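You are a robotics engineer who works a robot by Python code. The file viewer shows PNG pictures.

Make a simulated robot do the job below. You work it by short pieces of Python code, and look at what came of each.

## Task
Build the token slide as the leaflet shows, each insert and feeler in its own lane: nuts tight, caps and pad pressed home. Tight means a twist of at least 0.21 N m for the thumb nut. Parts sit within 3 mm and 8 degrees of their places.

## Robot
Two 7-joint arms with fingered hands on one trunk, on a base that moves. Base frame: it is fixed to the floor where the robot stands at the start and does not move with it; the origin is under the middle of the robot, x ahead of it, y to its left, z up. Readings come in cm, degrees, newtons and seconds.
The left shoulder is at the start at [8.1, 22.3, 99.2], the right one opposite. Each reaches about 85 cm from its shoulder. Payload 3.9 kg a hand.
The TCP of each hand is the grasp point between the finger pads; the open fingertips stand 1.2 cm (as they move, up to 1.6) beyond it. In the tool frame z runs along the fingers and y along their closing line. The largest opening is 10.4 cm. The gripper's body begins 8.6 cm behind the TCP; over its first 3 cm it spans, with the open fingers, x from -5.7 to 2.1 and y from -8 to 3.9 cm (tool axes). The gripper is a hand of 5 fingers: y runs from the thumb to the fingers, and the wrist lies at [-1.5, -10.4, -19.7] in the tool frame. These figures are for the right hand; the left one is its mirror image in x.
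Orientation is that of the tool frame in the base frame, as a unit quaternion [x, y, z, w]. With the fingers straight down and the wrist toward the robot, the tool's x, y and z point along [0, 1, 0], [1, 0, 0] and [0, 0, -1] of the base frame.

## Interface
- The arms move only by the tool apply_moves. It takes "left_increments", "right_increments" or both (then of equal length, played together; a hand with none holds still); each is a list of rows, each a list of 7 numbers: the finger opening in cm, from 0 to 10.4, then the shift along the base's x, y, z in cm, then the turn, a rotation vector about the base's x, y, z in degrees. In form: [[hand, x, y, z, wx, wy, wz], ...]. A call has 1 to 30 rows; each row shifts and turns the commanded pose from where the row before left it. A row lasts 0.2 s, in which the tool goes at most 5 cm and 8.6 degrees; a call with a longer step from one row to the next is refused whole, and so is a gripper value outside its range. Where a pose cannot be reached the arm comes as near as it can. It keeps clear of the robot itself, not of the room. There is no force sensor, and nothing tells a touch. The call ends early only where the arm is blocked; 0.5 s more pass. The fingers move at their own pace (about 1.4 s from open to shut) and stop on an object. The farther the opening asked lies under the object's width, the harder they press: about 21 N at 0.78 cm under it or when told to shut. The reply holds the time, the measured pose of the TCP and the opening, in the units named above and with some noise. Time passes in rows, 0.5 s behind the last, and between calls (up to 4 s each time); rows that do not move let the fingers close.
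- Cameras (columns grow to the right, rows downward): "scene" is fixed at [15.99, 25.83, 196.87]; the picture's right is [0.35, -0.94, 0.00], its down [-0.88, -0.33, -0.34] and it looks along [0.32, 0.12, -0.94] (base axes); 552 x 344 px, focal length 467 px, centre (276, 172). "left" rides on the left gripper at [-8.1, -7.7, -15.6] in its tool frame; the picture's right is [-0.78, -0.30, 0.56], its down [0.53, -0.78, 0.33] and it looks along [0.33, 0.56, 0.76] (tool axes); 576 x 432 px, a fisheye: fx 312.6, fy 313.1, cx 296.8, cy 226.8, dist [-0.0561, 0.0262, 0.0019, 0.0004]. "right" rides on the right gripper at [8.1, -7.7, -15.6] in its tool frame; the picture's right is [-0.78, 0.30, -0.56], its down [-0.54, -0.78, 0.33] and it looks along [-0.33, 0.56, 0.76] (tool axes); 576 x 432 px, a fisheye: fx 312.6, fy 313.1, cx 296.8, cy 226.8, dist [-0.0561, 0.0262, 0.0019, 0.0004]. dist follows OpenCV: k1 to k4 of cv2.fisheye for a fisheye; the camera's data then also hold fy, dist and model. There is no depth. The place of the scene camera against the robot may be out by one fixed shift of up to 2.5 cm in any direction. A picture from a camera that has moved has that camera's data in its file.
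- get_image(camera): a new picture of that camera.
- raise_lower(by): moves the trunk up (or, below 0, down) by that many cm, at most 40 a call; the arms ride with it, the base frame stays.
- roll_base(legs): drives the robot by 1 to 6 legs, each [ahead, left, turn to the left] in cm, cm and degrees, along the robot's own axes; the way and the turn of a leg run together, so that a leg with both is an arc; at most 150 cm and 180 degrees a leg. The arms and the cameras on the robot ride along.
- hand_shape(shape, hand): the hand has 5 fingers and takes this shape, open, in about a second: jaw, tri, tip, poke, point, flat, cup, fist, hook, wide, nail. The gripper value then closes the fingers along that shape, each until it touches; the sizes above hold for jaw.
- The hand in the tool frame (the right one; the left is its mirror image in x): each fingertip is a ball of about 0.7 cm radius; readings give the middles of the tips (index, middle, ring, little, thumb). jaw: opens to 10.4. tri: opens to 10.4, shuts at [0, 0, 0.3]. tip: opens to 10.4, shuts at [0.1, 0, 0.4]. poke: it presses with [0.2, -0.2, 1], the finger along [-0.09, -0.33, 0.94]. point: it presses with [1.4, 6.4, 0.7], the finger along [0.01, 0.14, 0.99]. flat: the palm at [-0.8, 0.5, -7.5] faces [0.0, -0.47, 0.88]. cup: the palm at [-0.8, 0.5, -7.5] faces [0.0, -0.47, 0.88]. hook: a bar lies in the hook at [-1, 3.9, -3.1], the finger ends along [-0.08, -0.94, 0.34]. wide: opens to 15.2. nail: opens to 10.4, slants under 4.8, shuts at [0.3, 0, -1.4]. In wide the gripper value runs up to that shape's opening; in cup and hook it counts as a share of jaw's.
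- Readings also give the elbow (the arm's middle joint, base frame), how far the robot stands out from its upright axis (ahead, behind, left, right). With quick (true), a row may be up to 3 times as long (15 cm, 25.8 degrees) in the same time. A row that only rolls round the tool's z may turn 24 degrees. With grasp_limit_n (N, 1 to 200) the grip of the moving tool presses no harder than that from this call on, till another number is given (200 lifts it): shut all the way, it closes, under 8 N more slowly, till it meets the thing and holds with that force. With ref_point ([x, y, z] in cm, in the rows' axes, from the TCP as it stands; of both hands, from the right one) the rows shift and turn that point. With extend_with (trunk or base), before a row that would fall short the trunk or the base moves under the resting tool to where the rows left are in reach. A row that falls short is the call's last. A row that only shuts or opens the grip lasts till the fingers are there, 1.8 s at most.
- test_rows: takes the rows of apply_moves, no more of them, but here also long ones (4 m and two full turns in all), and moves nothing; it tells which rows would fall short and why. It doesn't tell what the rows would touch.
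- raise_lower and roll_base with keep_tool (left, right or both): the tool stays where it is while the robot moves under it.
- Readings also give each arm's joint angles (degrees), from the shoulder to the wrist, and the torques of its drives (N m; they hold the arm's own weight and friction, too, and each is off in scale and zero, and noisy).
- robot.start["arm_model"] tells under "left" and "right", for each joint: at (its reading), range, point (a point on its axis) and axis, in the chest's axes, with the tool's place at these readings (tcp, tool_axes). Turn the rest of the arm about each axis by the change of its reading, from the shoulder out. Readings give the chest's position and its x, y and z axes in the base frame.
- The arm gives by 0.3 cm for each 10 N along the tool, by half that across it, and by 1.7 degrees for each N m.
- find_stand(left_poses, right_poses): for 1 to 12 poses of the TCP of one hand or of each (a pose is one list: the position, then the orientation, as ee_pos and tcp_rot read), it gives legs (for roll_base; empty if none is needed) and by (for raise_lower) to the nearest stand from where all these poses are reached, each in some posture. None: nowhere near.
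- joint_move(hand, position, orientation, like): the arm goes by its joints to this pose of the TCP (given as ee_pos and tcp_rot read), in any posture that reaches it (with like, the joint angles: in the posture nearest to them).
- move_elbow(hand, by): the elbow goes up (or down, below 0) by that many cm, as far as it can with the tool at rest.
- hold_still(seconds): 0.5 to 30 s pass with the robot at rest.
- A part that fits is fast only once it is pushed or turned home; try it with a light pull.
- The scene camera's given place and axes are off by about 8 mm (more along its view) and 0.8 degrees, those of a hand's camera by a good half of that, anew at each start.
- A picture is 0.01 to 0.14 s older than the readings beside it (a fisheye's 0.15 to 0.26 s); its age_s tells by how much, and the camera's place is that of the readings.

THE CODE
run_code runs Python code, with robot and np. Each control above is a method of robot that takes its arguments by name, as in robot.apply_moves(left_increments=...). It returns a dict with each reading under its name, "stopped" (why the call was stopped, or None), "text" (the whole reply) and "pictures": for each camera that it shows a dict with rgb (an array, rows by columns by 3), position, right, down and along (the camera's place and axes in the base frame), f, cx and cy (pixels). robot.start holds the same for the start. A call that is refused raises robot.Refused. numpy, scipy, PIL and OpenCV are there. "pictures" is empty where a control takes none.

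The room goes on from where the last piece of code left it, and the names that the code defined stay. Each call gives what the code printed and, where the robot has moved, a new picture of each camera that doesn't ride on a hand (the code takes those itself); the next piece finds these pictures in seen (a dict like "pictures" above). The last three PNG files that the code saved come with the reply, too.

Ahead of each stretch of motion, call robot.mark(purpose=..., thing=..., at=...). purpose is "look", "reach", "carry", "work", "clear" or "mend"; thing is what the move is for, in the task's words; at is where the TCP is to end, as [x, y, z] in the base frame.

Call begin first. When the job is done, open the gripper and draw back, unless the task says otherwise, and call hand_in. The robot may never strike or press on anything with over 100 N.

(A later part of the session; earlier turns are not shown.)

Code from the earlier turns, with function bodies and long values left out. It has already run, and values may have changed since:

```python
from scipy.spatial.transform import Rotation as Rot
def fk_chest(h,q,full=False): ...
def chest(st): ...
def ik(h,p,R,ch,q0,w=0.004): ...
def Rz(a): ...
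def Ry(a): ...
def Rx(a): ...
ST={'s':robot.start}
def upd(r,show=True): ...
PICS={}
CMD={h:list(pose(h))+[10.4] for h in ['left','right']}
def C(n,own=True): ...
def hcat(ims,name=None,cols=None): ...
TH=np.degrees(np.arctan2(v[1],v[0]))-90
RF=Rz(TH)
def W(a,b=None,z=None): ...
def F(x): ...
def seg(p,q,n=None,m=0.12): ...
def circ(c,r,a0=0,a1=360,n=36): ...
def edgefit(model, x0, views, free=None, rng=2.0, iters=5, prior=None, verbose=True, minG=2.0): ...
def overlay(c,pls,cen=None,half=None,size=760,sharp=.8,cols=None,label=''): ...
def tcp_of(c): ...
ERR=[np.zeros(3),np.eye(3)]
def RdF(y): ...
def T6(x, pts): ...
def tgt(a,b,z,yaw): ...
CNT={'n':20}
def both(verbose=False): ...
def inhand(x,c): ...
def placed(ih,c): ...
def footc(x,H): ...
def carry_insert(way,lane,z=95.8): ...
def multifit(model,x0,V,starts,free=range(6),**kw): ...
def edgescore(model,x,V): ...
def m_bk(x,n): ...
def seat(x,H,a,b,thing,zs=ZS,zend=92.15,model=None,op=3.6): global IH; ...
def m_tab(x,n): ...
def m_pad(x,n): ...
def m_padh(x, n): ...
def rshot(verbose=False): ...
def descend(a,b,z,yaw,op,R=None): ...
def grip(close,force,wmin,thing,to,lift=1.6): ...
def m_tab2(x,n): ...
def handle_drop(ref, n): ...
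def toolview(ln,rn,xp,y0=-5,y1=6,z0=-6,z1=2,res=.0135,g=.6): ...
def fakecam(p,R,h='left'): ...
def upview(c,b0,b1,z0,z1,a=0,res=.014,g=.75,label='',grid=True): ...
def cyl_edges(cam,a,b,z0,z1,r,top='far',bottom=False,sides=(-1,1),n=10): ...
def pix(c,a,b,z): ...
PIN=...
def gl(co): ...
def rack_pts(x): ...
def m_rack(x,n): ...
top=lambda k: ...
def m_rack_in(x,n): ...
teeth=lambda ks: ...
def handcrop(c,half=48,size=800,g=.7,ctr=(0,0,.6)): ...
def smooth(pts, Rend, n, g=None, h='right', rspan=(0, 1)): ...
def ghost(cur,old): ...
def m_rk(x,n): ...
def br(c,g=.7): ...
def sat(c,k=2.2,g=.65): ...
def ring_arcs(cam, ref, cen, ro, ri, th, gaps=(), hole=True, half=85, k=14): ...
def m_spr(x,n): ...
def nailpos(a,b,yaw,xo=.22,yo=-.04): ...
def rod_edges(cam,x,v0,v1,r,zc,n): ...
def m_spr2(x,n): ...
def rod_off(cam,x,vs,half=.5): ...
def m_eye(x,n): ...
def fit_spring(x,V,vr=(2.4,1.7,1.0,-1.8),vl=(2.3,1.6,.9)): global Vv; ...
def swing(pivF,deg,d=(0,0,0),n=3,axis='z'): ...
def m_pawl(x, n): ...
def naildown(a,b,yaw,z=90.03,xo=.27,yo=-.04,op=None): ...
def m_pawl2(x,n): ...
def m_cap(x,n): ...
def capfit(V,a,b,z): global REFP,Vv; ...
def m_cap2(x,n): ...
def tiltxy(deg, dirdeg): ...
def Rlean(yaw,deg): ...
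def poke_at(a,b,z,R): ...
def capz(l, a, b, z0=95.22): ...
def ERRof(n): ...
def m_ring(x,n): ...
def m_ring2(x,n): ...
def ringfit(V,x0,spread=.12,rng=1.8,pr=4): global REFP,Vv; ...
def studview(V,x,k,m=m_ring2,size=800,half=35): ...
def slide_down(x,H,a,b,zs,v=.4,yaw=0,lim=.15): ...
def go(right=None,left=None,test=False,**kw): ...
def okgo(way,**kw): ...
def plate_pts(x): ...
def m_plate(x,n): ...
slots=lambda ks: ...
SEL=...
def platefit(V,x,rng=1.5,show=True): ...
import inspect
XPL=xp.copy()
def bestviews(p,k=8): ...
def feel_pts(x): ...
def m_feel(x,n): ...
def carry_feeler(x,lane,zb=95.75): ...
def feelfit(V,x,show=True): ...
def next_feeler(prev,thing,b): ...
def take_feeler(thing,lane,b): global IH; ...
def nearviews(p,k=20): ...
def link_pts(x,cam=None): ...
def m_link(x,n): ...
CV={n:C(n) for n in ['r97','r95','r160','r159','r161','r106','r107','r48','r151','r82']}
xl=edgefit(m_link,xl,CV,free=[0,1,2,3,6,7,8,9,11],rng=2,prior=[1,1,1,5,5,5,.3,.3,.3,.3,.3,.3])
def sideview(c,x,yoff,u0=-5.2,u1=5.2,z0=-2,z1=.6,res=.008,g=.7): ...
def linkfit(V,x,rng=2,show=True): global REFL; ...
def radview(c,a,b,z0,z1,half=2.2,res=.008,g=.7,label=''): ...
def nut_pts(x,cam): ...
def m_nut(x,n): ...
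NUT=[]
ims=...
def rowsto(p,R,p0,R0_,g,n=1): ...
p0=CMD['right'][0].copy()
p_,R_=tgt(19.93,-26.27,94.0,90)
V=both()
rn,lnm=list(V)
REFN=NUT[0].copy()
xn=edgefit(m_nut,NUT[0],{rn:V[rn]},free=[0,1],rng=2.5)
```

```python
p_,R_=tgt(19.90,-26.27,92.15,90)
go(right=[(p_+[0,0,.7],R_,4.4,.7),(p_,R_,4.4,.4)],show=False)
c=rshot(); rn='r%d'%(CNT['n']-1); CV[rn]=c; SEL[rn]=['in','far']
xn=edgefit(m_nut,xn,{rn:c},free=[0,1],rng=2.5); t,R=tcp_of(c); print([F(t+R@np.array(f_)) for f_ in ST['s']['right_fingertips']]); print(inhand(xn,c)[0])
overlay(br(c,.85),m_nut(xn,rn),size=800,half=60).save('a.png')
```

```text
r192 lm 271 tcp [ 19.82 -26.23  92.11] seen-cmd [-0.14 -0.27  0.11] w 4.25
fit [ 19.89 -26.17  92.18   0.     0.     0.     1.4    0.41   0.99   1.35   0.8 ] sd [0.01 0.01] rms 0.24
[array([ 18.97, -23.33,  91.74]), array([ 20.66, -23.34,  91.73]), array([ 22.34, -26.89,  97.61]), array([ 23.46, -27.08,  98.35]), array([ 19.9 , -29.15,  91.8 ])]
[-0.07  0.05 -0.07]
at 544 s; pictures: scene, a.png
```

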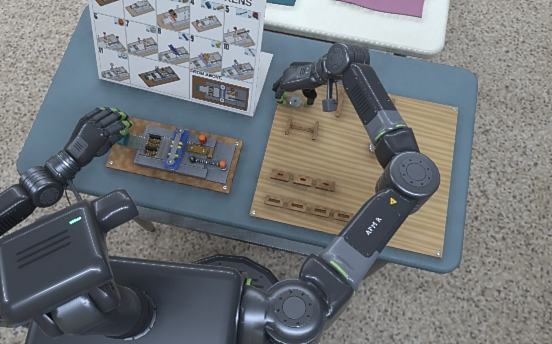

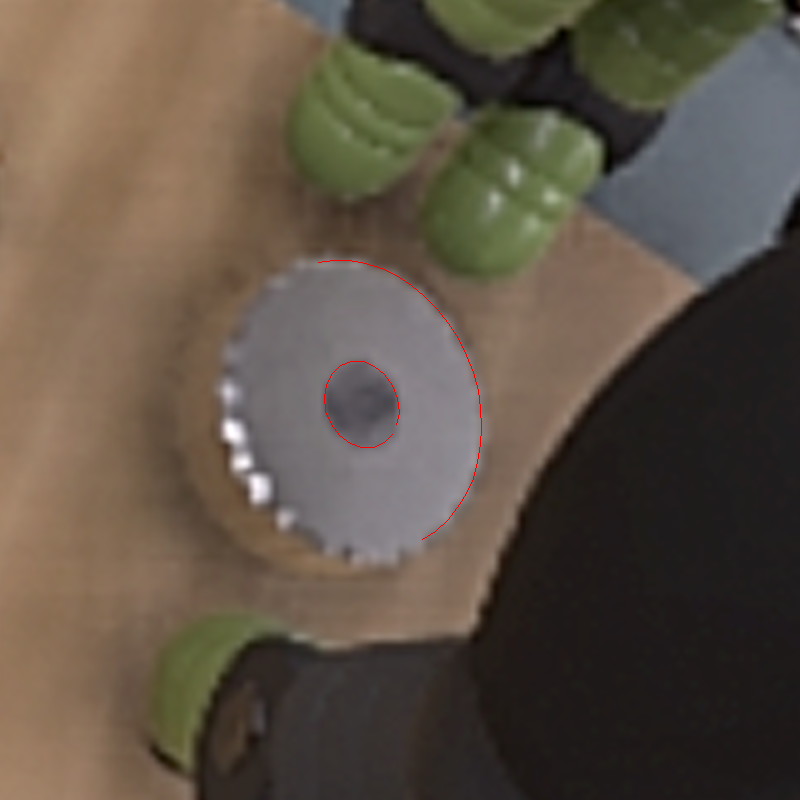

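```python
way=grip(0.0,8,1.8,'first thumb nut',W(4.01,-1.53,99.0),lift=1.5)
go(right=[(way[0][0],None,None,.6)],show=False)
c=rshot(); print(ST['s']['right_fingertips']); rn='r%d'%(CNT['n']-1); CV[rn]=c
SEL[rn]=['in',('far',slice(0,24)),'kb']
x=xn.copy(); x[2]+=1.5; x[9]=1.41; REFN=x.copy()
x=edgefit(m_nut,x,{rn:c},free=[0,1,2,4,5],rng=3,prior=[.3,.3,.03,5,2,2]+[1]*5); print(inhand(x,c)[0])
overlay(br(c,.85),m_nut(x,rn),size=800,half=50).save('a.png')
```

```text
closed 2.23 [0.92, 1.92, 0.35] [0.07, -1.98, 0.29]
r193 lm 297 tcp [ 19.84 -26.26  93.59] seen-cmd [-0.11 -0.31  0.1 ] w 2.22
[[0.9, 1.78, 0.39], [-0.9, 1.76, 0.26], [-2.49, -0.49, -6.43], [-3.69, -0.66, -6.99], [0.07, -1.98, 0.29]]
fit [ 19.9  -26.11  93.69   0.     0.48  -0.47   1.4    0.41   0.99   1.41   0.8 ] sd [0.03 0.03 0.05 1.2  1.35] rms 0.26
[-0.06  0.16 -0.1 ]
at 547 s; pictures: scene, a.png
```

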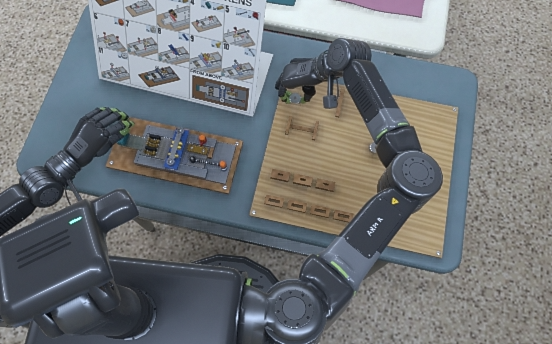

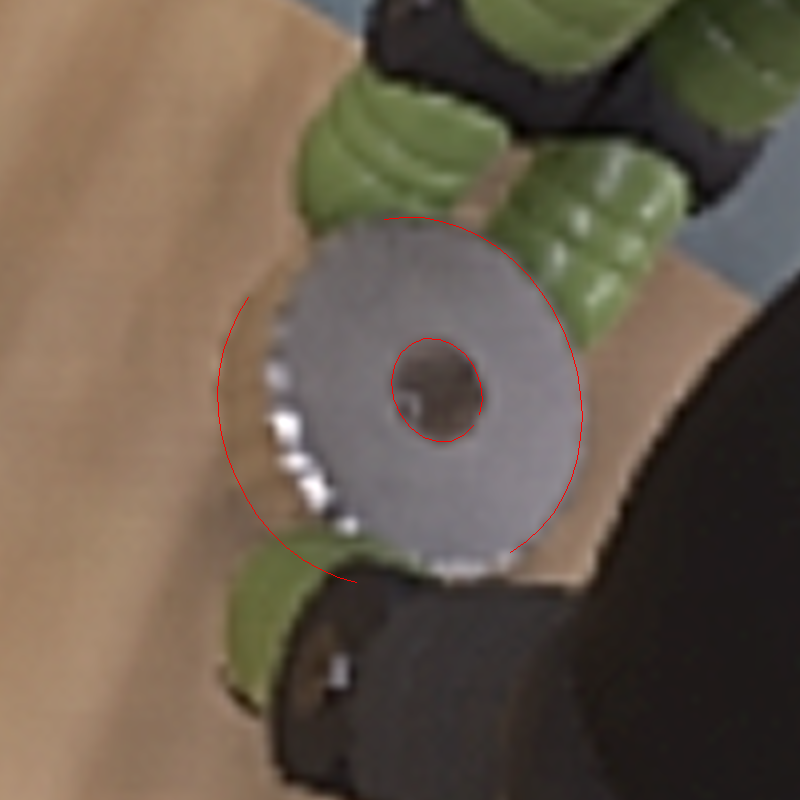

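```python
IH=inhand(x,c); HN=1.41
am=robot.start['arm_model']['right']; print(am['range'],am['at'],am['point'],am['axis'],am['tcp'])
print([k for k in ST['s']])
```

```text
[[-66.0, 170.0], [-23.0, 147.0], [-147.0, 147.0], [2.0, 144.0], [-164.0, 164.0], [-115.0, 115.0], [-172.0, 172.0]] [146.35, 13.66, -66.94, 84.2, -87.68, 114.16, -107.83] [[3.28, -16.11, -0.27], [3.29, -23.07, -0.32], [8.52, -25.44, 7.66], [20.31, -29.19, 27.07], [19.91, -21.51, 33.27], [16.71, -3.79, 43.2], [21.06, -3.73, 39.84]] [[0.002, -1.0, -0.0074], [0.8367, 0.0057, -0.5476], [0.5326, -0.2412, 0.8113], [-0.8198, -0.3854, 0.4235], [-0.1557, 0.8617, 0.4829], [-0.5838, 0.3141, -0.7487], [0.7907, 0.0109, -0.6121]] [31.97, -2.02, 26.94]
['stopped', 'text', 'clock', 'left_ee_pos', 'left_tcp_rot', 'left_grip_width', 'left_shape', 'left_fingertips', 'left_joint angles', 'left_joint torques', 'left_elbow', 'right_ee_pos', 'right_tcp_rot', 'right_grip_width', 'right_shape', 'right_fingertips', 'right_joint angles', 'right_joint torques', 'right_elbow', 'trunk travel left (down, up)', 'robot x, y, heading', 'stands out', 'chest position', 'chest axes', 'pictures']
at 547 s; pictures: none, as the robot has not moved
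```

```python
ch=chest(ST['s']) if len(inspect.signature(chest).parameters) else chest()
for s in ('studF','studN'):
    q=np.array([83.1, 21.9, -90.5, 102.4, 86.0, -50.5, -3.0])
    for yw in [90,110,130,150,130,110,90,70,50,30,10,-10,-30,-50]:
        q,e=ik('right',W(PIN[s][0],PIN[s][1],98),RdF(yw),ch,q,w=.05)
        p,R,pts,axs=fk_chest('right',q,True); az=(axs@ch[1].T)[:,2]
        print(s,yw,np.round(q),round(e,2),'axis z',np.round(az,2),'elb',np.round(F(ch[0]+ch[1]@pts[3])))
for n in ['r170','r171','r172','r173','r176','r177','r178','r187','r188','r189','r190']: print(n,PICS[n]['st']['right_joint torques'])
```

```text
studF 90 [ 82.  19. -87.  93.  89. -55. -11.] 0.0 axis z [-0.01 -0.99 -0.14  0.99  0.02 -0.12 -0.8 ] elb [ -1. -41. 117.]
studF 110 [ 78.  15. -80.  83. 100. -66. -40.] 0.01 axis z [-0.01 -0.98 -0.2   0.97  0.09 -0.39 -0.8 ] elb [ -1. -39. 115.]
studF 130 [ 78.   9. -78.  71. 108. -79. -64.] 0.01 axis z [-0.01 -0.98 -0.21  0.96  0.1  -0.54 -0.8 ] elb [ -1. -36. 115.]
studF 150 [ 80.   1. -80.  59. 113. -91. -85.] 0.01 axis z [-0.01 -0.98 -0.18  0.97  0.06 -0.6  -0.8 ] elb [ -2. -32. 116.]
studF 130 [ 79.   9. -79.  71. 109. -78. -64.] 0.0 axis z [-0.01 -0.98 -0.2   0.97  0.09 -0.54 -0.8 ] elb [ -1. -36. 116.]
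studF 110 [ 78.  15. -79.  83. 100. -67. -40.] 0.0 axis z [-0.01 -0.98 -0.22  0.97  0.11 -0.39 -0.8 ] elb [ -1. -39. 115.]
studF 90 [ 77.  18. -80.  93.  84. -60. -12.] 0.01 axis z [-0.01 -0.97 -0.22  0.97  0.11 -0.12 -0.8 ] elb [ -2. -41. 115.]
studF 70 [ 76.  19. -80. 100.  66. -62.  18.] 0.01 axis z [-0.01 -0.97 -0.24  0.97  0.14  0.19 -0.8 ] elb [ -2. -42. 114.]
studF 50 [ 75.  17. -81. 105.  51. -71.  45.] 0.01 axis z [-0.01 -0.97 -0.25  0.96  0.15  0.43 -0.8 ] elb [ -2. -41. 114.]
studF 30 [ 77.  13. -84. 106.  44. -83.  69.] 0.01 axis z [-0.01 -0.97 -0.22  0.97  0.11  0.56 -0.8 ] elb [ -1. -38. 115.]
studF 10 [ 82.   7. -90. 103.  45. -93.  92.] 0.01 axis z [-0.01 -0.99 -0.14  0.99  0.03  0.6  -0.8 ] elb [ -1. -35. 117.]
studF -10 [  88.    0.  -96.   97.   53. -100.  112.] 0.01 axis z [-0.01 -1.   -0.04  1.   -0.09  0.56 -0.8 ] elb [ -1. -31. 120.]
studF -30 [  94.   -6. -101.   88.   66. -103.  130.] 0.01 axis z [-0.01 -1.    0.06  0.98 -0.19  0.46 -0.8 ] elb [ -2. -27. 123.]
studF -50 [  97.  -13. -106.   77.   79. -106.  144.] 0.01 axis z [-0.01 -0.99  0.11  0.95 -0.25  0.35 -0.8 ] elb [ -3. -24. 125.]
studN 90 [ 83.  20. -89. 109.  78. -54.   7.] 0.0 axis z [-0.01 -0.99 -0.13  0.99  0.01  0.08 -0.8 ] elb [ -1. -42. 118.]
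studN 110 [ 78.  18. -83. 101.  94. -61. -24.] 0.01 axis z [-0.01 -0.98 -0.2   0.98  0.09 -0.25 -0.8 ] elb [ -2. -41. 115.]
studN 130 [ 77.  13. -80.  91. 104. -72. -49.] 0.01 axis z [-0.01 -0.97 -0.23  0.96  0.12 -0.46 -0.8 ] elb [ -2. -38. 114.]
studN 150 [ 78.   7. -81.  81. 111. -83. -70.] 0.01 axis z [-0.01 -0.98 -0.22  0.97  0.11 -0.57 -0.8 ] elb [ -1. -35. 115.]
studN 130 [ 77.  13. -80.  91. 104. -72. -49.] 0.0 axis z [-0.01 -0.97 -0.23  0.97  0.12 -0.46 -0.8 ] elb [ -2. -38. 115.]
studN 110 [ 76.  18. -81. 101.  92. -63. -24.] 0.0 axis z [-0.01 -0.97 -0.24  0.97  0.13 -0.25 -0.8 ] elb [ -2. -41. 114.]
studN 90 [ 75.  20. -81. 109.  74. -62.   5.] 0.01 axis z [-0.01 -0.96 -0.26  0.96  0.15  0.05 -0.8 ] elb [ -2. -42. 114.]
studN 70 [ 73.  19. -81. 115.  57. -69.  33.] 0.01 axis z [-0.01 -0.96 -0.28  0.96  0.18  0.33 -0.8 ] elb [ -2. -42. 113.]
studN 50 [ 74.  15. -84. 118.  46. -80.  59.] 0.01 axis z [-0.01 -0.96 -0.27  0.96  0.16  0.51 -0.8 ] elb [ -2. -39. 113.]
studN 30 [ 79.  10. -89. 118.  43. -91.  83.] 0.01 axis z [-0.01 -0.98 -0.19  0.98  0.09  0.6  -0.8 ] elb [ -1. -36. 115.]
studN 10 [ 86.   3. -95. 114.  49. -99. 107.] 0.01 axis z [-0.01 -1.   -0.07  0.99 -0.05  0.57 -0.8 ] elb [ -1. -32. 119.]
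studN -10 [  94.   -5. -101.  108.   62. -102.  129.] 0.01 axis z [-0.01 -1.    0.07  0.98 -0.19  0.47 -0.8 ] elb [ -2. -28. 124.]
studN -30 [ 100.  -11. -105.   99.   76. -103.  146.] 0.01 axis z [-0.01 -0.99  0.16  0.95 -0.3   0.34 -0.8 ] elb [ -3. -25. 127.]
studN -50 [ 103.  -16. -108.   89.   90. -104.  159.] 0.01 axis z [-0.01 -0.98  0.21  0.91 -0.35  0.21 -0.8 ] elb [ -5. -22. 128.]
r170 [15.55, -0.35, 8.46, 1.3, 0.1, 0.78, 0.01]
r171 [15.88, -0.64, 8.43, 1.52, 0.11, 0.79, 0.01]
r172 [15.51, -0.17, 8.45, 1.48, 0.16, 0.74, 0.01]
r173 [15.78, -0.65, 8.34, 1.64, 0.07, 0.78, -0.01]
r176 [15.3, -0.34, 8.43, 1.32, 0.08, 0.77, -0.01]
r177 [15.4, -0.87, 8.49, 1.54, 0.04, 0.77, 0.01]
r178 [15.42, -0.05, 8.5, 1.65, 0.09, 0.79, 0.01]
r187 [15.7, -0.81, 8.72, 1.1, 0.07, 0.81, 0.0]
r188 [15.58, -0.03, 8.7, 1.31, 0.12, 0.8, 0.0]
r189 [15.61, -0.59, 8.66, 1.52, 0.13, 0.83, 0.01]
r190 [15.34, -0.58, 8.41, 1.49, 0.12, 0.77, -0.01]
at 547 s; pictures: none, as the robot has not moved
```

```python
def nut_pose(IHp,a,b,ztop,yaw):
    R=RdF(yaw); return W(a,b,ztop)-R@IHp,R
ERRn=RF@[-.05,-.22,.12]
p_,R_=nut_pose(IH[0],4.01,-1.53,99.85,130); p_=p_-ERRn
okgo(smooth([W(19,-26,96),W(12,-22,99.5),W(5.5,-8,101.3),p_+RF@[0,-.8,.9],p_],R_,15,None,rspan=(.1,.9)),show=False); ERR[0]=ERRn
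V=both(); rn,lnm=list(V); x=np.r_[placed(IH,V[rn]),x[6:]]; print(x); CV.update(V); REFN=x.copy(); print(ST['s']['right_fingertips'],ST['s']['right_joint angles'],ST['s']['right_joint torques'])
x[3]=0
def relevel(x):
    # same axis, zero yaw
    z=(Rz(x[3])@Rx(x[4])@Ry(x[5]))[:,2]; y=np.array(x,float); y[3]=0; y[5]=np.degrees(np.arcsin(z[0])); y[4]=np.degrees(np.arctan2(-z[1],z[2])); return y
x=relevel(np.r_[placed(IH,V[rn]),x[6:]]); print(x)
SEL[rn]=['in','far','kb']; SEL[lnm]=['silL','silR','kb','bb','bsL','bsR']
hcat([overlay(br(V[n],.85),m_nut(x,n),size=800,half=50) for n in V],'a.png')
radview(V[lnm],4.01,-1.53,95.5,101).save('b.png')
```

```text
pic 194 lm 48 90 tcp(F) [ 4.17 -1.7  99.77] seen-cmd [ 0.06 -0.23  0.13] w 2.22
[ 4.12 -1.54 99.86 40.13 -0.15 -0.81  1.4   0.42  0.99  1.41  0.8 ]
[[0.9, 1.78, 0.39], [-0.9, 1.76, 0.26], [-2.49, -0.49, -6.43], [-3.69, -0.66, -6.99], [0.07, -1.98, 0.29]] [83.5, 11.2, -83.5, 74.9, 113.9, -74.9, -63.4] [17.36, -0.35, 7.99, 1.71, 0.73, 0.33, 0.02]
[ 4.12 -1.54 99.86  0.    0.41 -0.72  1.4   0.42  0.99  1.41  0.8 ]
at 551 s; pictures: scene, a.png, b.png
```

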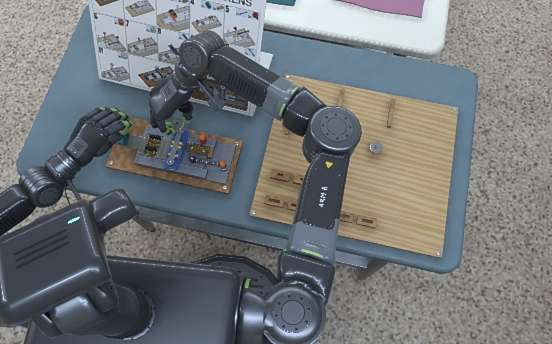

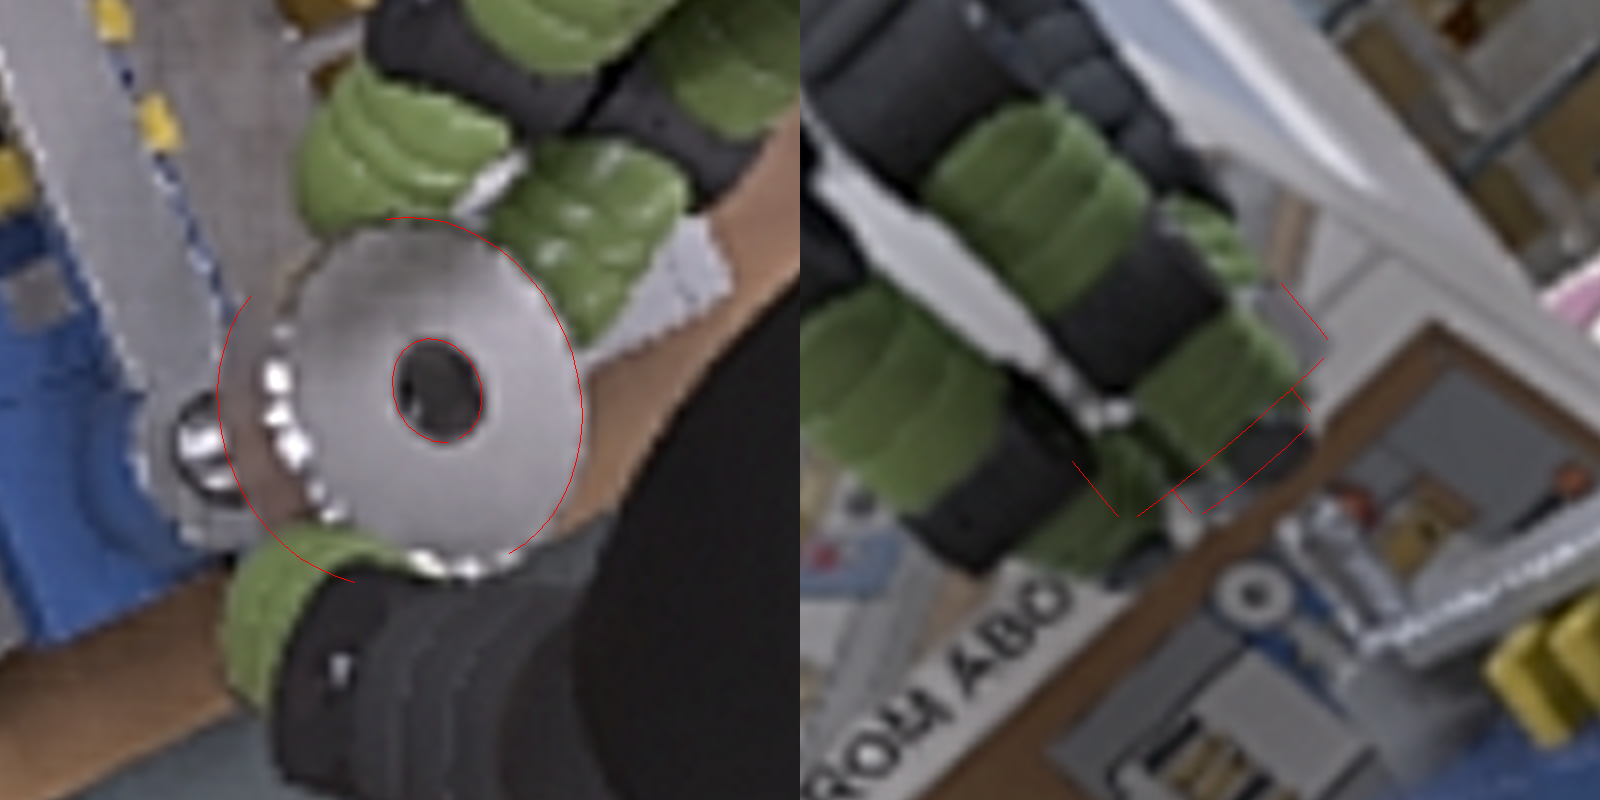

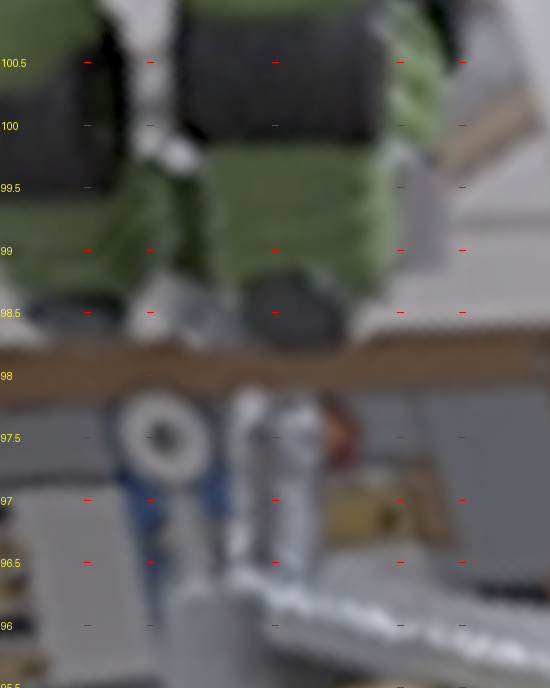

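```python
XLK=xl.copy(); XLK[:6]=[0,-1.535,96.36,0,0,0]; REFL=XLK.copy()
for n in ('r190','l191'): CV[n]=C(n)
SEL['r190']=['out-1','bot-1',('bar+1',slice(0,22)),('bar-1',slice(0,12))]; SEL['l191']=['silL-1','silR-1','bot-1','bar+1','barB+1']
XLK=edgefit(m_link,XLK,{n:CV[n] for n in ('r190','l191')},free=[0,1,2,3],rng=1.5)
SEL[rn]=['out+1','in+1','bar+1','bar-1','out-1']
st=cyl_edges(V[rn],4.01,-1.53,96.4,97.8,.36,top='all')+cyl_edges(V[rn],-4.02,-1.54,96.4,97.8,.36,top='all')
SEL[rn+'p']=['side-1','end+1','end-1','sideB-1']
overlay(br(V[rn],.85),m_link(XLK,rn)+st+m_plate(XPL,rn+'p'),size=1100,half=95,cen=W(0,-2,96.3)).save('a.png')
```

```text
fit [ 0.01 -1.49 96.36  1.16  0.    0.    0.86  0.49  1.36  0.58  0.3   3.99] sd [0.01 0.01 0.01 0.2 ] rms 0.36
at 551 s; pictures: a.png
```

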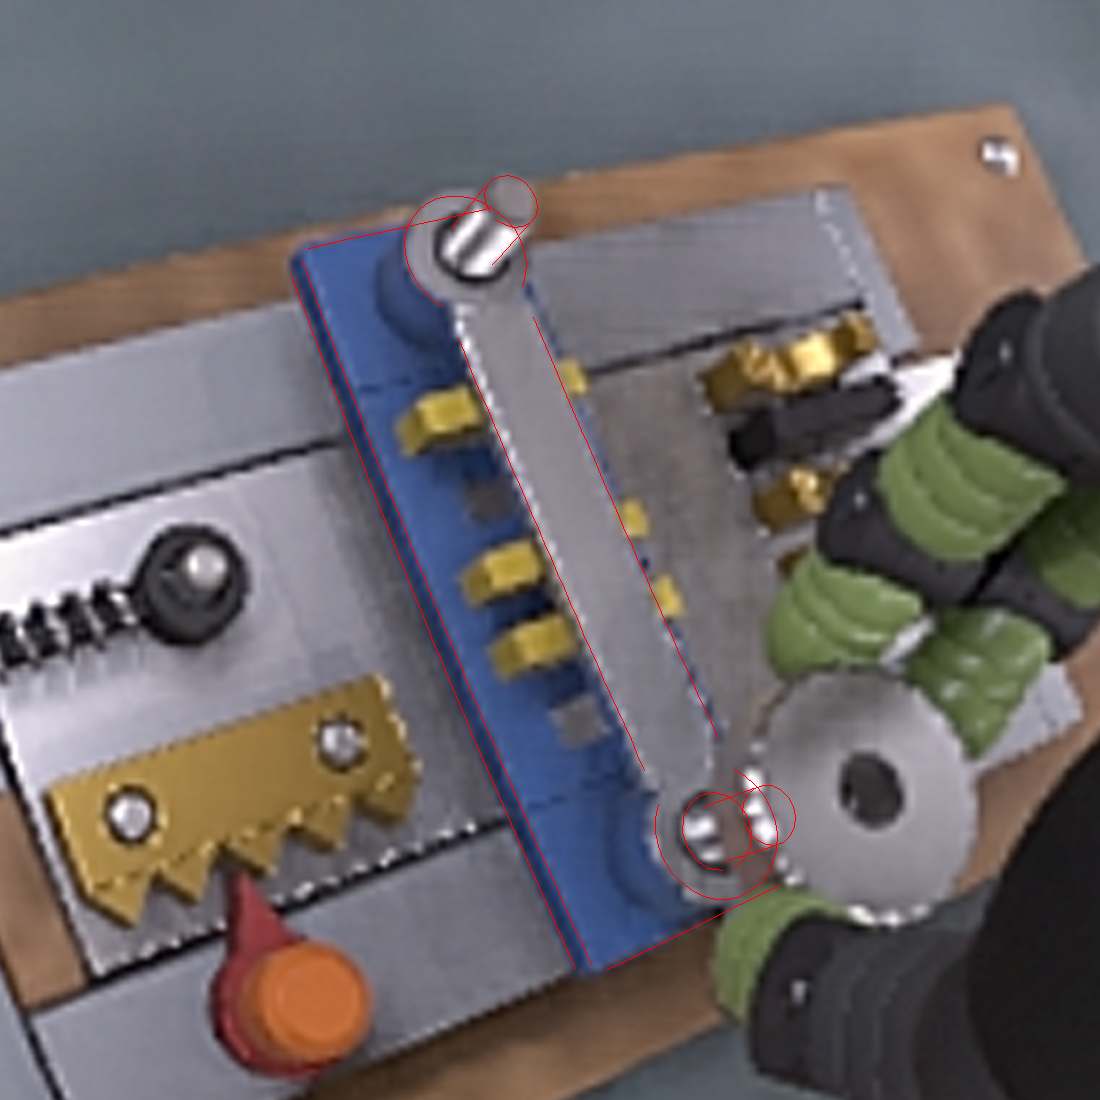

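```python
def taus(n=1):
    T=[ST['s']['right_joint torques']]
    for i in range(n-1):
        upd(robot.hold_still(seconds=.5),False); T.append(ST['s']['right_joint torques'])
    return np.mean(T,0)
def wrench(dt,st=None,at=None):
    # force (F axes, N) and moment (N m) that the hand exerts at the TCP
    st=st or ST['s']; ch=chest(st); p,R,pts,axs=fk_chest('right',st['right_joint angles'],True)
    M=RF.T@ch[1]; J=np.hstack([np.cross(axs,(p-pts)/100)@M.T,axs@M.T])
    sg=np.array([.25,.35,.12,.2,.04,.025,.01]); pr=np.array([10,10,10,.08,.08,2])
    A=np.vstack([J/sg[:,None],np.diag(1/pr)]); b=np.r_[np.array(dt)/sg,np.zeros(6)]
    w=np.linalg.lstsq(A,b,rcond=None)[0]; return w,np.sqrt(np.diag(np.linalg.inv(A.T@A)))
T0=taus(); print(wrench(np.zeros(7))[1])
def nutstep(x,a,b,ztop,v=.2,pre=None):
    d=W(a,b,ztop)-W(*x[:3]); p0=CMD['right'][0]
    go(right=([(p0+d+[0,0,pre],None,None,.4)] if pre else [])+[(p0+d,None,None,v)],show=False)
    return nutlook()
def nutlook(stud='studF',z0=95.5,z1=100.5):
    global REFN
    V=both(); rn,lnm=list(V); CV.update(V); x=relevel(np.r_[placed(IH,V[rn]),NUT[0][6:]]); x[9]=HN; REFN=x.copy(); SEL[rn]=['in','far']
    x2=edgefit(m_nut,x,{rn:V[rn]},free=[0,1],rng=2,verbose=False)
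    print('nut if rigid',x[:6],'refit ab',x2[:2],'tips',ST['s']['right_fingertips'][0],ST['s']['right_fingertips'][1],ST['s']['right_fingertips'][4]); print('tau',ST['s']['right_joint torques'],'wrench',wrench(taus()-T0)[0])
    hcat([overlay(br(V[rn],.85),m_nut(x,rn),size=625,half=45),radview(V[lnm],*PIN[STUD][:2],z0,z1)],'a.png'); return V,x
STUD='studF'
V,x=nutstep(x,4.02,-1.53,97.65+HN,v=.15,pre=.45)
```

```text
[0.36 0.38 0.3  0.07 0.07 0.04]
pic 195 lm 41 113 tcp(F) [ 3.98 -1.76 98.99] seen-cmd [-0.04 -0.3   0.16] w 2.22
nut if rigid [ 3.92 -1.6  99.09  0.    0.41 -0.72] refit ab [ 3.95 -1.59] tips [0.9, 1.78, 0.39] [-0.9, 1.76, 0.26] [0.07, -1.98, 0.29]
tau [17.4, -0.56, 7.99, 1.56, 0.74, 0.33, 0.01] wrench [ 0.09  0.08  0.01 -0.01  0.02  0.02]
at 552 s; pictures: scene, a.png
```

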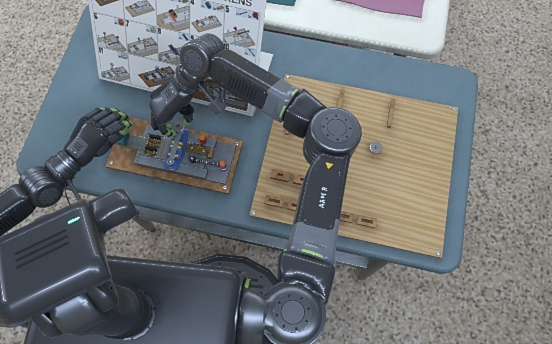

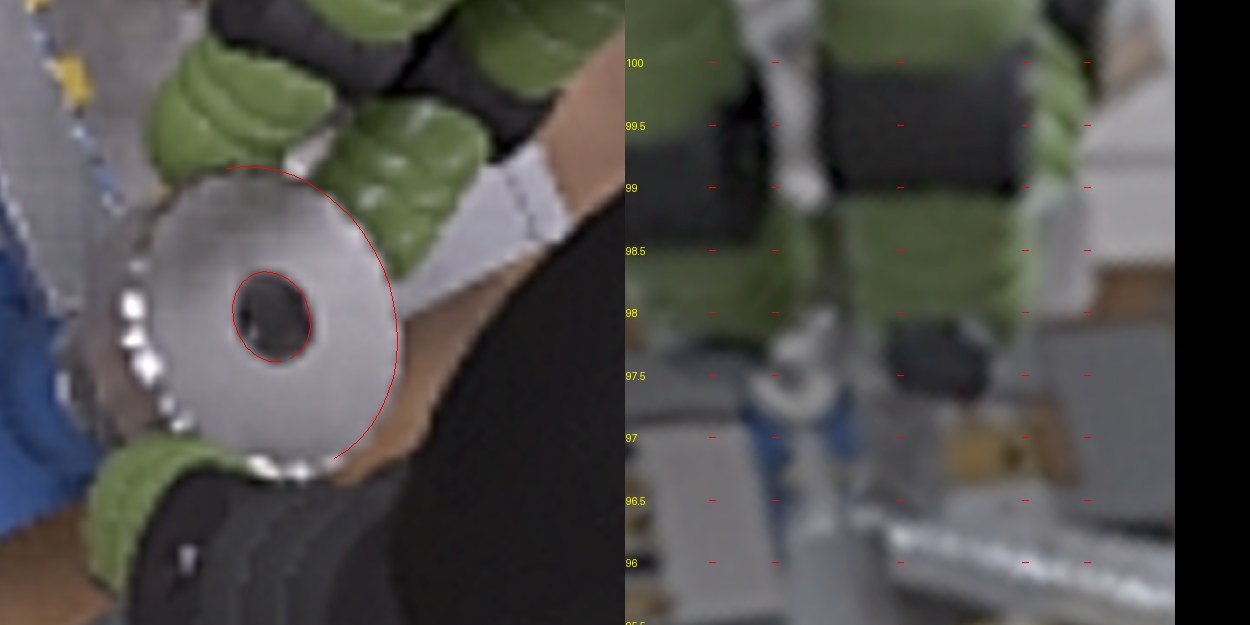

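```python
V,x=nutstep(x,3.97,-1.55,x[2]-.33,v=.12)
```

```text
pic 196 lm 36 113 tcp(F) [ 4.05 -1.65 98.58] seen-cmd [-0.02 -0.25  0.08] w 2.22
nut if rigid [ 3.99 -1.49 98.67  0.    0.38 -0.68] refit ab [ 3.99 -1.52] tips [0.9, 1.78, 0.39] [-0.9, 1.76, 0.26] [0.12, -1.87, 0.3]
tau [17.42, -1.05, 8.14, 1.29, 0.58, 0.53, -0.05] wrench [ 0.94  0.99 -0.23 -0.05  0.01  0.05]
at 554 s; pictures: scene, a.png
```

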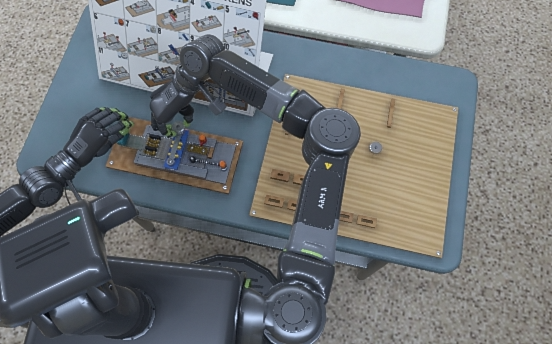

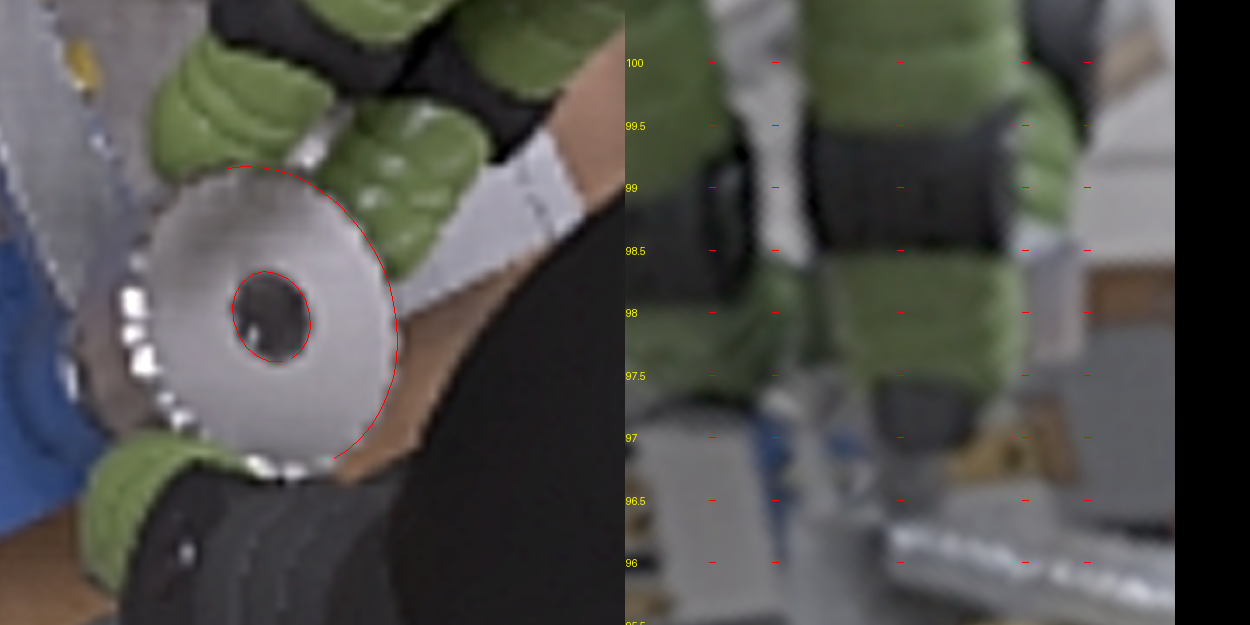

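```python
V,x=nutstep(x,x[0]-.02,x[1]-.03,x[2]-.28,v=.12)
```

```text
pic 197 lm 35 88 tcp(F) [ 3.97 -1.68 98.39] seen-cmd [-0.08 -0.25  0.17] w 2.02
nut if rigid [ 3.91 -1.53 98.49  0.    0.43 -0.72] refit ab [ 3.95 -1.59] tips [1.07, 1.69, 0.34] [-0.85, 1.85, 0.4] [0.12, -1.87, 0.3]
tau [17.17, -1.01, 7.75, 1.65, 0.62, 0.42, -0.03] wrench [ 0.19  0.81 -0.92 -0.04 -0.02  0.04]
at 555 s; pictures: scene, a.png
```

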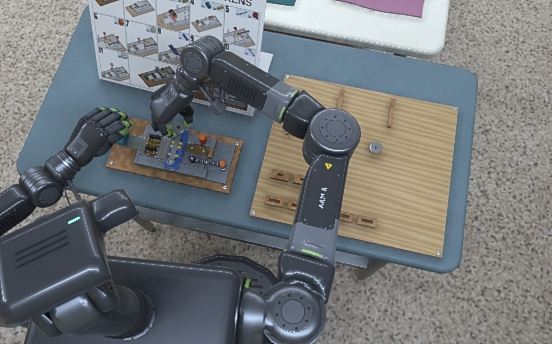

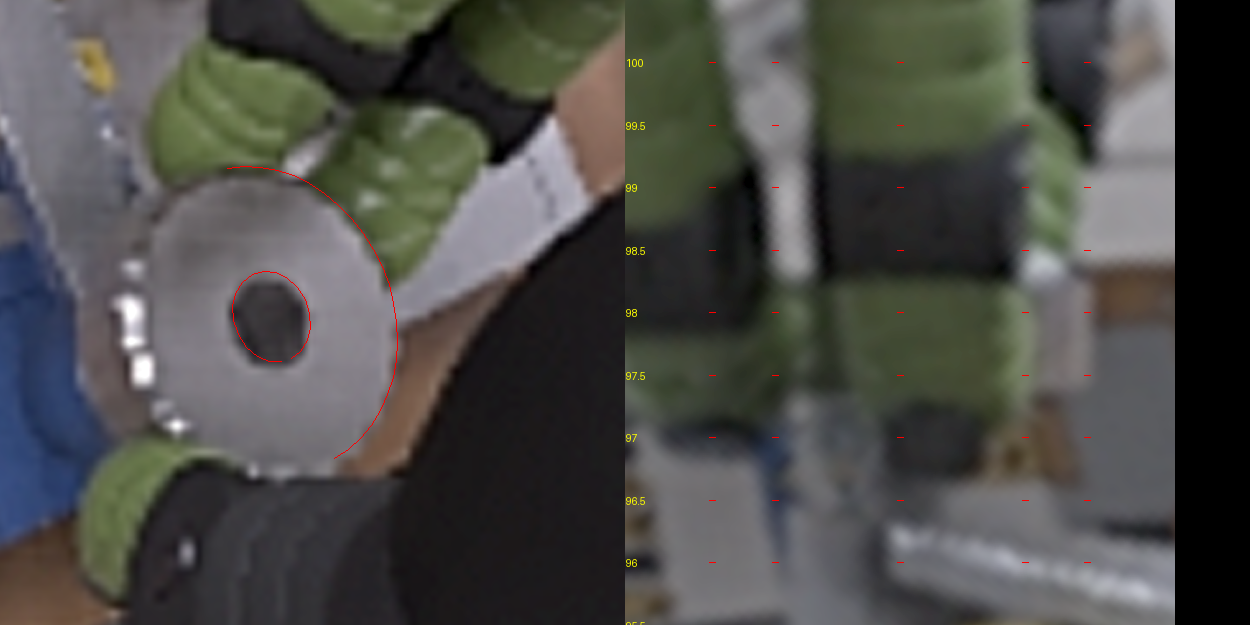

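```python
V,x=nutstep(x,x[0]+.01,x[1]-.02,x[2]-.2,v=.1)
```

```text
pic 198 lm 34 112 tcp(F) [ 3.98 -1.69 98.35] seen-cmd [-0.08 -0.23  0.33] w 2.02
nut if rigid [ 3.92 -1.53 98.45  0.    0.47 -0.72] refit ab [ 3.95 -1.56] tips [1.07, 1.69, 0.34] [-0.85, 1.85, 0.4] [0.12, -1.87, 0.3]
tau [16.1, -0.89, 6.82, 1.24, 0.18, 0.47, -0.1] wrench [ 1.09  1.3  -3.9  -0.06 -0.02  0.05]
at 556 s; pictures: scene, a.png
```

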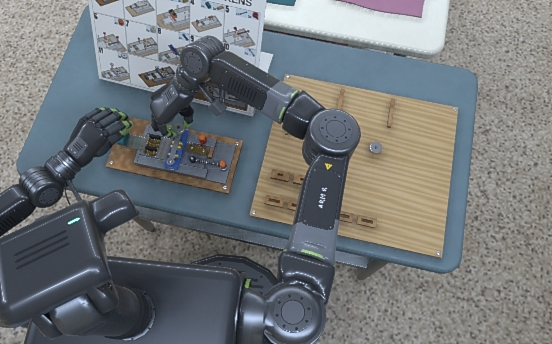

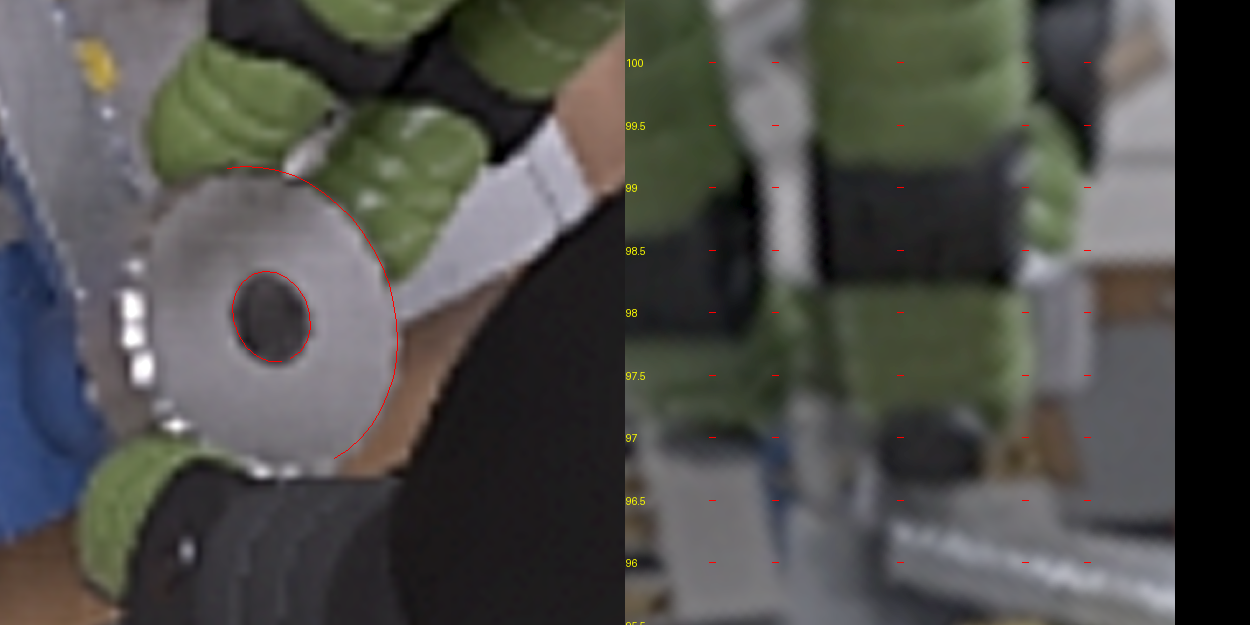

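```python
rows=[]
for n in PICS:
    if n[0]!='r' or 'cmd' not in PICS[n]: continue
    c=C(n); t,R=tcp_of(c); f=F(t); yw=np.degrees(np.arctan2(R[1,1],R[0,1]))-TH
    cm=PICS[n]['cmd']; e=RF.T@(t-cm[0]); er=RF.T@Rot.from_matrix(R@cm[1].T).as_rotvec(degrees=True)
    if f[1]>-30 and abs(yw-90)>8 and R[2,2]<-.98: print(n,np.round(f,1),round(yw),np.round(e,2),np.round(er,1))
```

```text
r9 [ -0.1   1.8 102. ] 0 [ 0.    0.15 -0.  ] [ 0.2  0.3 -0.1]
r10 [ 0.1  1.8 96. ] 0 [ 0.12 -0.01  0.03] [ 0.1  0.  -0.2]
r11 [ 0.   1.9 94.6] 0 [ 0.11 -0.09  0.17] [ 0.3 -0.2 -0.3]
r12 [-0.   1.8 94.6] 0 [0.12 0.01 0.49] [ 0.5  0.3 -0.3]
r13 [-0.1  1.6 94.6] 1 [ 0.11 -0.05  0.17] [0.1 0.  0.1]
r14 [ -0.1   1.7 100.9] 1 [0.1  0.08 0.04] [ 0.1 -0.1  0.1]
r84 [ 1.2 -5.9 96.7] 16 [-0.05  0.05  0.38] [-0.  -0.3  0.1]
r85 [ -0.1 -14.6  97.5] 40 [ 0.01 -0.08  0.36] [ 0.3 -0.2 -0.2]
r86 [ -0.9 -18.3  93.6] 48 [-0.12 -0.13  0.34] [ 0.5 -0.1 -0.3]
r87 [ -0.6 -18.1  91.2] 48 [-0.08 -0.04  0.55] [ 0.3 -0.2 -0.4]
r88 [ -0.6 -18.1  91.2] 49 [-0.11  0.02  0.6 ] [ 0.4 -0.2 -0.4]
r89 [ -0.6 -18.2  92.5] 48 [-0.08 -0.08  0.31] [ 0.2 -0.1 -0.4]
r90 [ 1.2 -5.8 96.2] 8 [-0.1  -0.01  0.26] [ 0.1 -0.2 -0.3]
r91 [ 1.2 -5.9 95.6] 7 [-0.05 -0.01  0.2 ] [-0.2 -0.2  0. ]
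r92 [ 1.2 -5.9 95.3] 7 [ 0.05 -0.04  0.29] [ 0.1 -0.1 -0.4]
r93 [ 1.2 -5.8 94.8] 7 [ 0.1  -0.04  0.4 ] [ 0.1 -0.2 -0.2]
r94 [ 1.4 -9.  99.9] 12 [-0.02 -0.02  0.35] [-0.1 -0.2  0. ]
r99 [ -1.3 -10.   95.2] -3 [-0.07  0.01  0.29] [-0.1 -0.1  0.2]
r100 [ -1.4 -10.   94.5] -4 [-0.01  0.03  0.28] [-0.2 -0.4 -0.1]
r101 [-1.5 -9.9 94. ] -4 [-0.03  0.05  0.32] [-0.2 -0.2 -0.2]
r102 [-1.4 -9.9 93.9] -3 [-0.05  0.1   0.26] [-0.1 -0.2 -0.4]
r103 [ -1.4 -10.   93.7] -3 [-0.02  0.02  0.33] [ 0.1  0.  -0.1]
r104 [ -1.4 -10.   93.4] -3 [0.01 0.02 0.3 ] [ 0.1 -0.4 -0.2]
r105 [ -1.2 -11.4  98.4] -3 [-0.04  0.1   0.32] [ 0.1 -0.1 -0.2]
r109 [ 4.2 -7.1 95. ] 65 [-0.07 -0.13  0.23] [ 0.4  0.2 -0.3]
r110 [ 4.1 -6.8 94.4] 67 [-0.16 -0.2   0.22] [ 0.   0.1 -0.5]
r111 [ 4.3 -6.7 93.9] 67 [-0.1  -0.16  0.28] [ 0.3  0.2 -0.2]
r112 [ 4.3 -6.7 92.7] 67 [-0.07 -0.12  0.22] [ 0.5  0.2 -0.4]
r113 [ 4.7 -9.8 98.5] 67 [-0.1  -0.18  0.22] [-0.   0.1 -0.4]
r117 [ 4.  -6.8 96.8] 66 [-0.13 -0.13  0.3 ] [ 0.3  0.  -0.2]
r118 [ 4.  -7.  96.3] 66 [-0.14 -0.18  0.24] [-0.  -0.2 -0.3]
r119 [ 4.  -6.9 95.8] 66 [-0.15 -0.2   0.22] [ 0.4 -0.2 -0. ]
r120 [ 4.1 -6.9 95. ] 66 [-0.05 -0.22  0.33] [ 0.2 -0.3 -0.3]
r121 [ 4.1 -6.9 94.9] 66 [ 0.01 -0.23  0.58] [ 0.3 -0.5 -0.3]
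r122 [ 4.1 -7.  95.5] 66 [-0.01 -0.31  0.2 ] [ 0.1 -0.3 -0.3]
r123 [ 4.1 -7.  95.1] 65 [ 0.04 -0.33  0.35] [ 0.2 -0.4 -0.3]
r127 [ -1.3 -13.5  96.8] 34 [-0.09 -0.23  0.25] [0.3 0.1 0. ]
r128 [ -1.7 -13.2  96.4] 34 [-0.09 -0.14  0.24] [ 0.1 -0.   0.1]
r129 [ -1.8 -13.3  95.9] 34 [-0.14 -0.09  0.29] [ 0.3 -0.1 -0.1]
r130 [ -1.8 -13.4  95.5] 34 [-0.15 -0.11  0.24] [ 0.3 -0.1 -0.1]
r131 [ -1.5 -13.4  99. ] 34 [-0.17 -0.19  0.28] [ 0.1 -0.5 -0.3]
r135 [ 4.  -6.6 97.9] 34 [-0.08 -0.08  0.21] [ 0.1 -0.1 -0.1]
r136 [ 4.  -6.8 95.3] 34 [-0.14 -0.22  0.31] [ 0.1 -0.2  0.1]
r137 [ 4.  -6.7 95.2] 34 [-0.22 -0.23  0.27] [ 0.1 -0.2  0.1]
r138 [ 4.  -6.7 95.4] 34 [-0.21 -0.17  0.18] [ 0.  -0.2  0. ]
r139 [ -1.3 -13.1  95.1] 34 [-0.09 -0.11  0.21] [ 0.  -0.1 -0.3]
r140 [ -1.4 -13.2  95.2] 34 [-0.11 -0.12  0.22] [ 0.  -0.1 -0.2]
r141 [ -1.4 -13.2  95.4] 34 [-0.14 -0.15  0.06] [ 0.  -0.  -0.2]
r145 [ 4.  -1.6 99.7] 58 [-0.16 -0.13  0.2 ] [ 0.4 -0.1  0.1]
r146 [ 3.9 -1.7 99.1] 58 [-0.16 -0.19  0.21] [ 0.2  0.1 -0.1]
r147 [ 3.8 -1.7 98.5] 58 [-0.18 -0.2   0.23] [ 0.3  0.1 -0.3]
r148 [ 3.8 -1.6 97.2] 58 [-0.21 -0.17  0.15] [ 0.5  0.  -0.5]
r149 [ 3.8 -1.7 94.6] 58 [-0.23 -0.19  0.19] [ 0.3 -0.1 -0.4]
r153 [-3.9 -1.5 99.8] 50 [0.07 0.07 0.07] [-0.4  0.   0.1]
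r154 [-4.2 -1.7 99.3] 50 [ 0.07 -0.01  0.09] [-0.3 -0.1 -0.1]
r155 [-4.2 -1.6 98.6] 50 [ 0.06 -0.02  0.05] [-0.1  0.2  0.2]
r156 [-4.1 -1.6 97.4] 50 [ 0.1  -0.05  0.04] [-0.5 -0.2 -0.1]
r157 [-4.2 -1.6 94.6] 50 [ 0.09 -0.07  0.01] [-0.6 -0.  -0.3]
r158 [ -3.1  -4.9 101.1] 55 [0.01 0.   0.12] [-0.   0.1 -0.3]
r194 [ 4.2 -1.7 99.8] 130 [ 0.06 -0.23  0.13] [-0.2 -0.6  0. ]
r195 [ 4.  -1.8 99. ] 130 [-0.04 -0.3   0.16] [-0.2 -0.6  0.1]
r196 [ 4.  -1.7 98.6] 130 [-0.02 -0.25  0.08] [-0.2 -0.5  0.1]
r197 [ 4.  -1.7 98.4] 130 [-0.08 -0.25  0.17] [-0.2 -0.6  0. ]
r198 [ 4.  -1.7 98.4] 130 [-0.08 -0.23  0.33] [-0.1 -0.6  0. ]
at 556 s; pictures: none, as the robot has not moved
```

```python
YW=[-40,0,35,58,90,130,140]
EA={'studF':[0.0,-.02,-.09,-.11,-.07,-.0,-.0],'studN':[.08,.07,.07,.06,.02,.04,.04]}
EB={'studF':[.1,.02,-.1,-.15,-.19,-.2,-.2],'studN':[.15,.1,0,-.05,-.17,-.2,-.2]}
EZ={'studF':[.25,.25,.23,.19,.14,.13,.13],'studN':[.12,.12,.08,.06,.07,.08,.08]}
IHN=np.array([-.04,.12,-.08]); ADJ=np.zeros(3)
def turnpose(yaw,ztop):
    R=RdF(yaw); e=np.array([np.interp(yaw,YW,E_[STUD]) for E_ in (EA,EB,EZ)])
    return W(*(np.array([PIN[STUD][0],PIN[STUD][1],ztop])-e+ADJ))-R@IHN,R
print(F(turnpose(130,98.42)[0]),F(CMD['right'][0]))
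def curyaw(): R=CMD['right'][1]; return np.degrees(np.arctan2(R[1,1],R[0,1]))-TH
def turnway(y1,z0,z1,g,step=8.4):
    y0=curyaw(); n=int(np.ceil(abs(y1-y0)/step)); p0=CMD['right'][0]; d0=p0-turnpose(y0,z0)[0]; way=[]
    for k in range(1,n+1):
        p,R=turnpose(y0+(y1-y0)*k/n,z0+(z1-z0)*k/n); way.append((p+d0*max(0,1-k/min(n,4)),R,g,5))
    return way
print(curyaw())
robot.mark(purpose='work',thing='first thumb nut',at=list(W(4.01,-1.53,97.7)))
okgo(turnway(55,98.3,98.25,0.0),w=8.55,show=False)
V,x=nutlook()
```

```text
[ 4.06 -1.45 98.21] [ 4.06 -1.45 98.02]
130.0
pic 199 lm 198 95 tcp(F) [ 3.88 -1.55 98.24] seen-cmd [-0.14 -0.09  0.26] w 2.02
nut if rigid [ 4.01 -1.46 98.34  0.    0.01 -0.53] refit ab [ 4.04 -1.54] tips [1.07, 1.69, 0.34] [-0.83, 1.84, 0.4] [0.09, -2.07, 0.32]
tau [14.57, -0.72, 7.03, 0.27, -0.54, 0.34, -0.02] wrench [ 6.1   6.15 -7.31 -0.06 -0.33 -0.2 ]
at 559 s; pictures: scene, a.png
```

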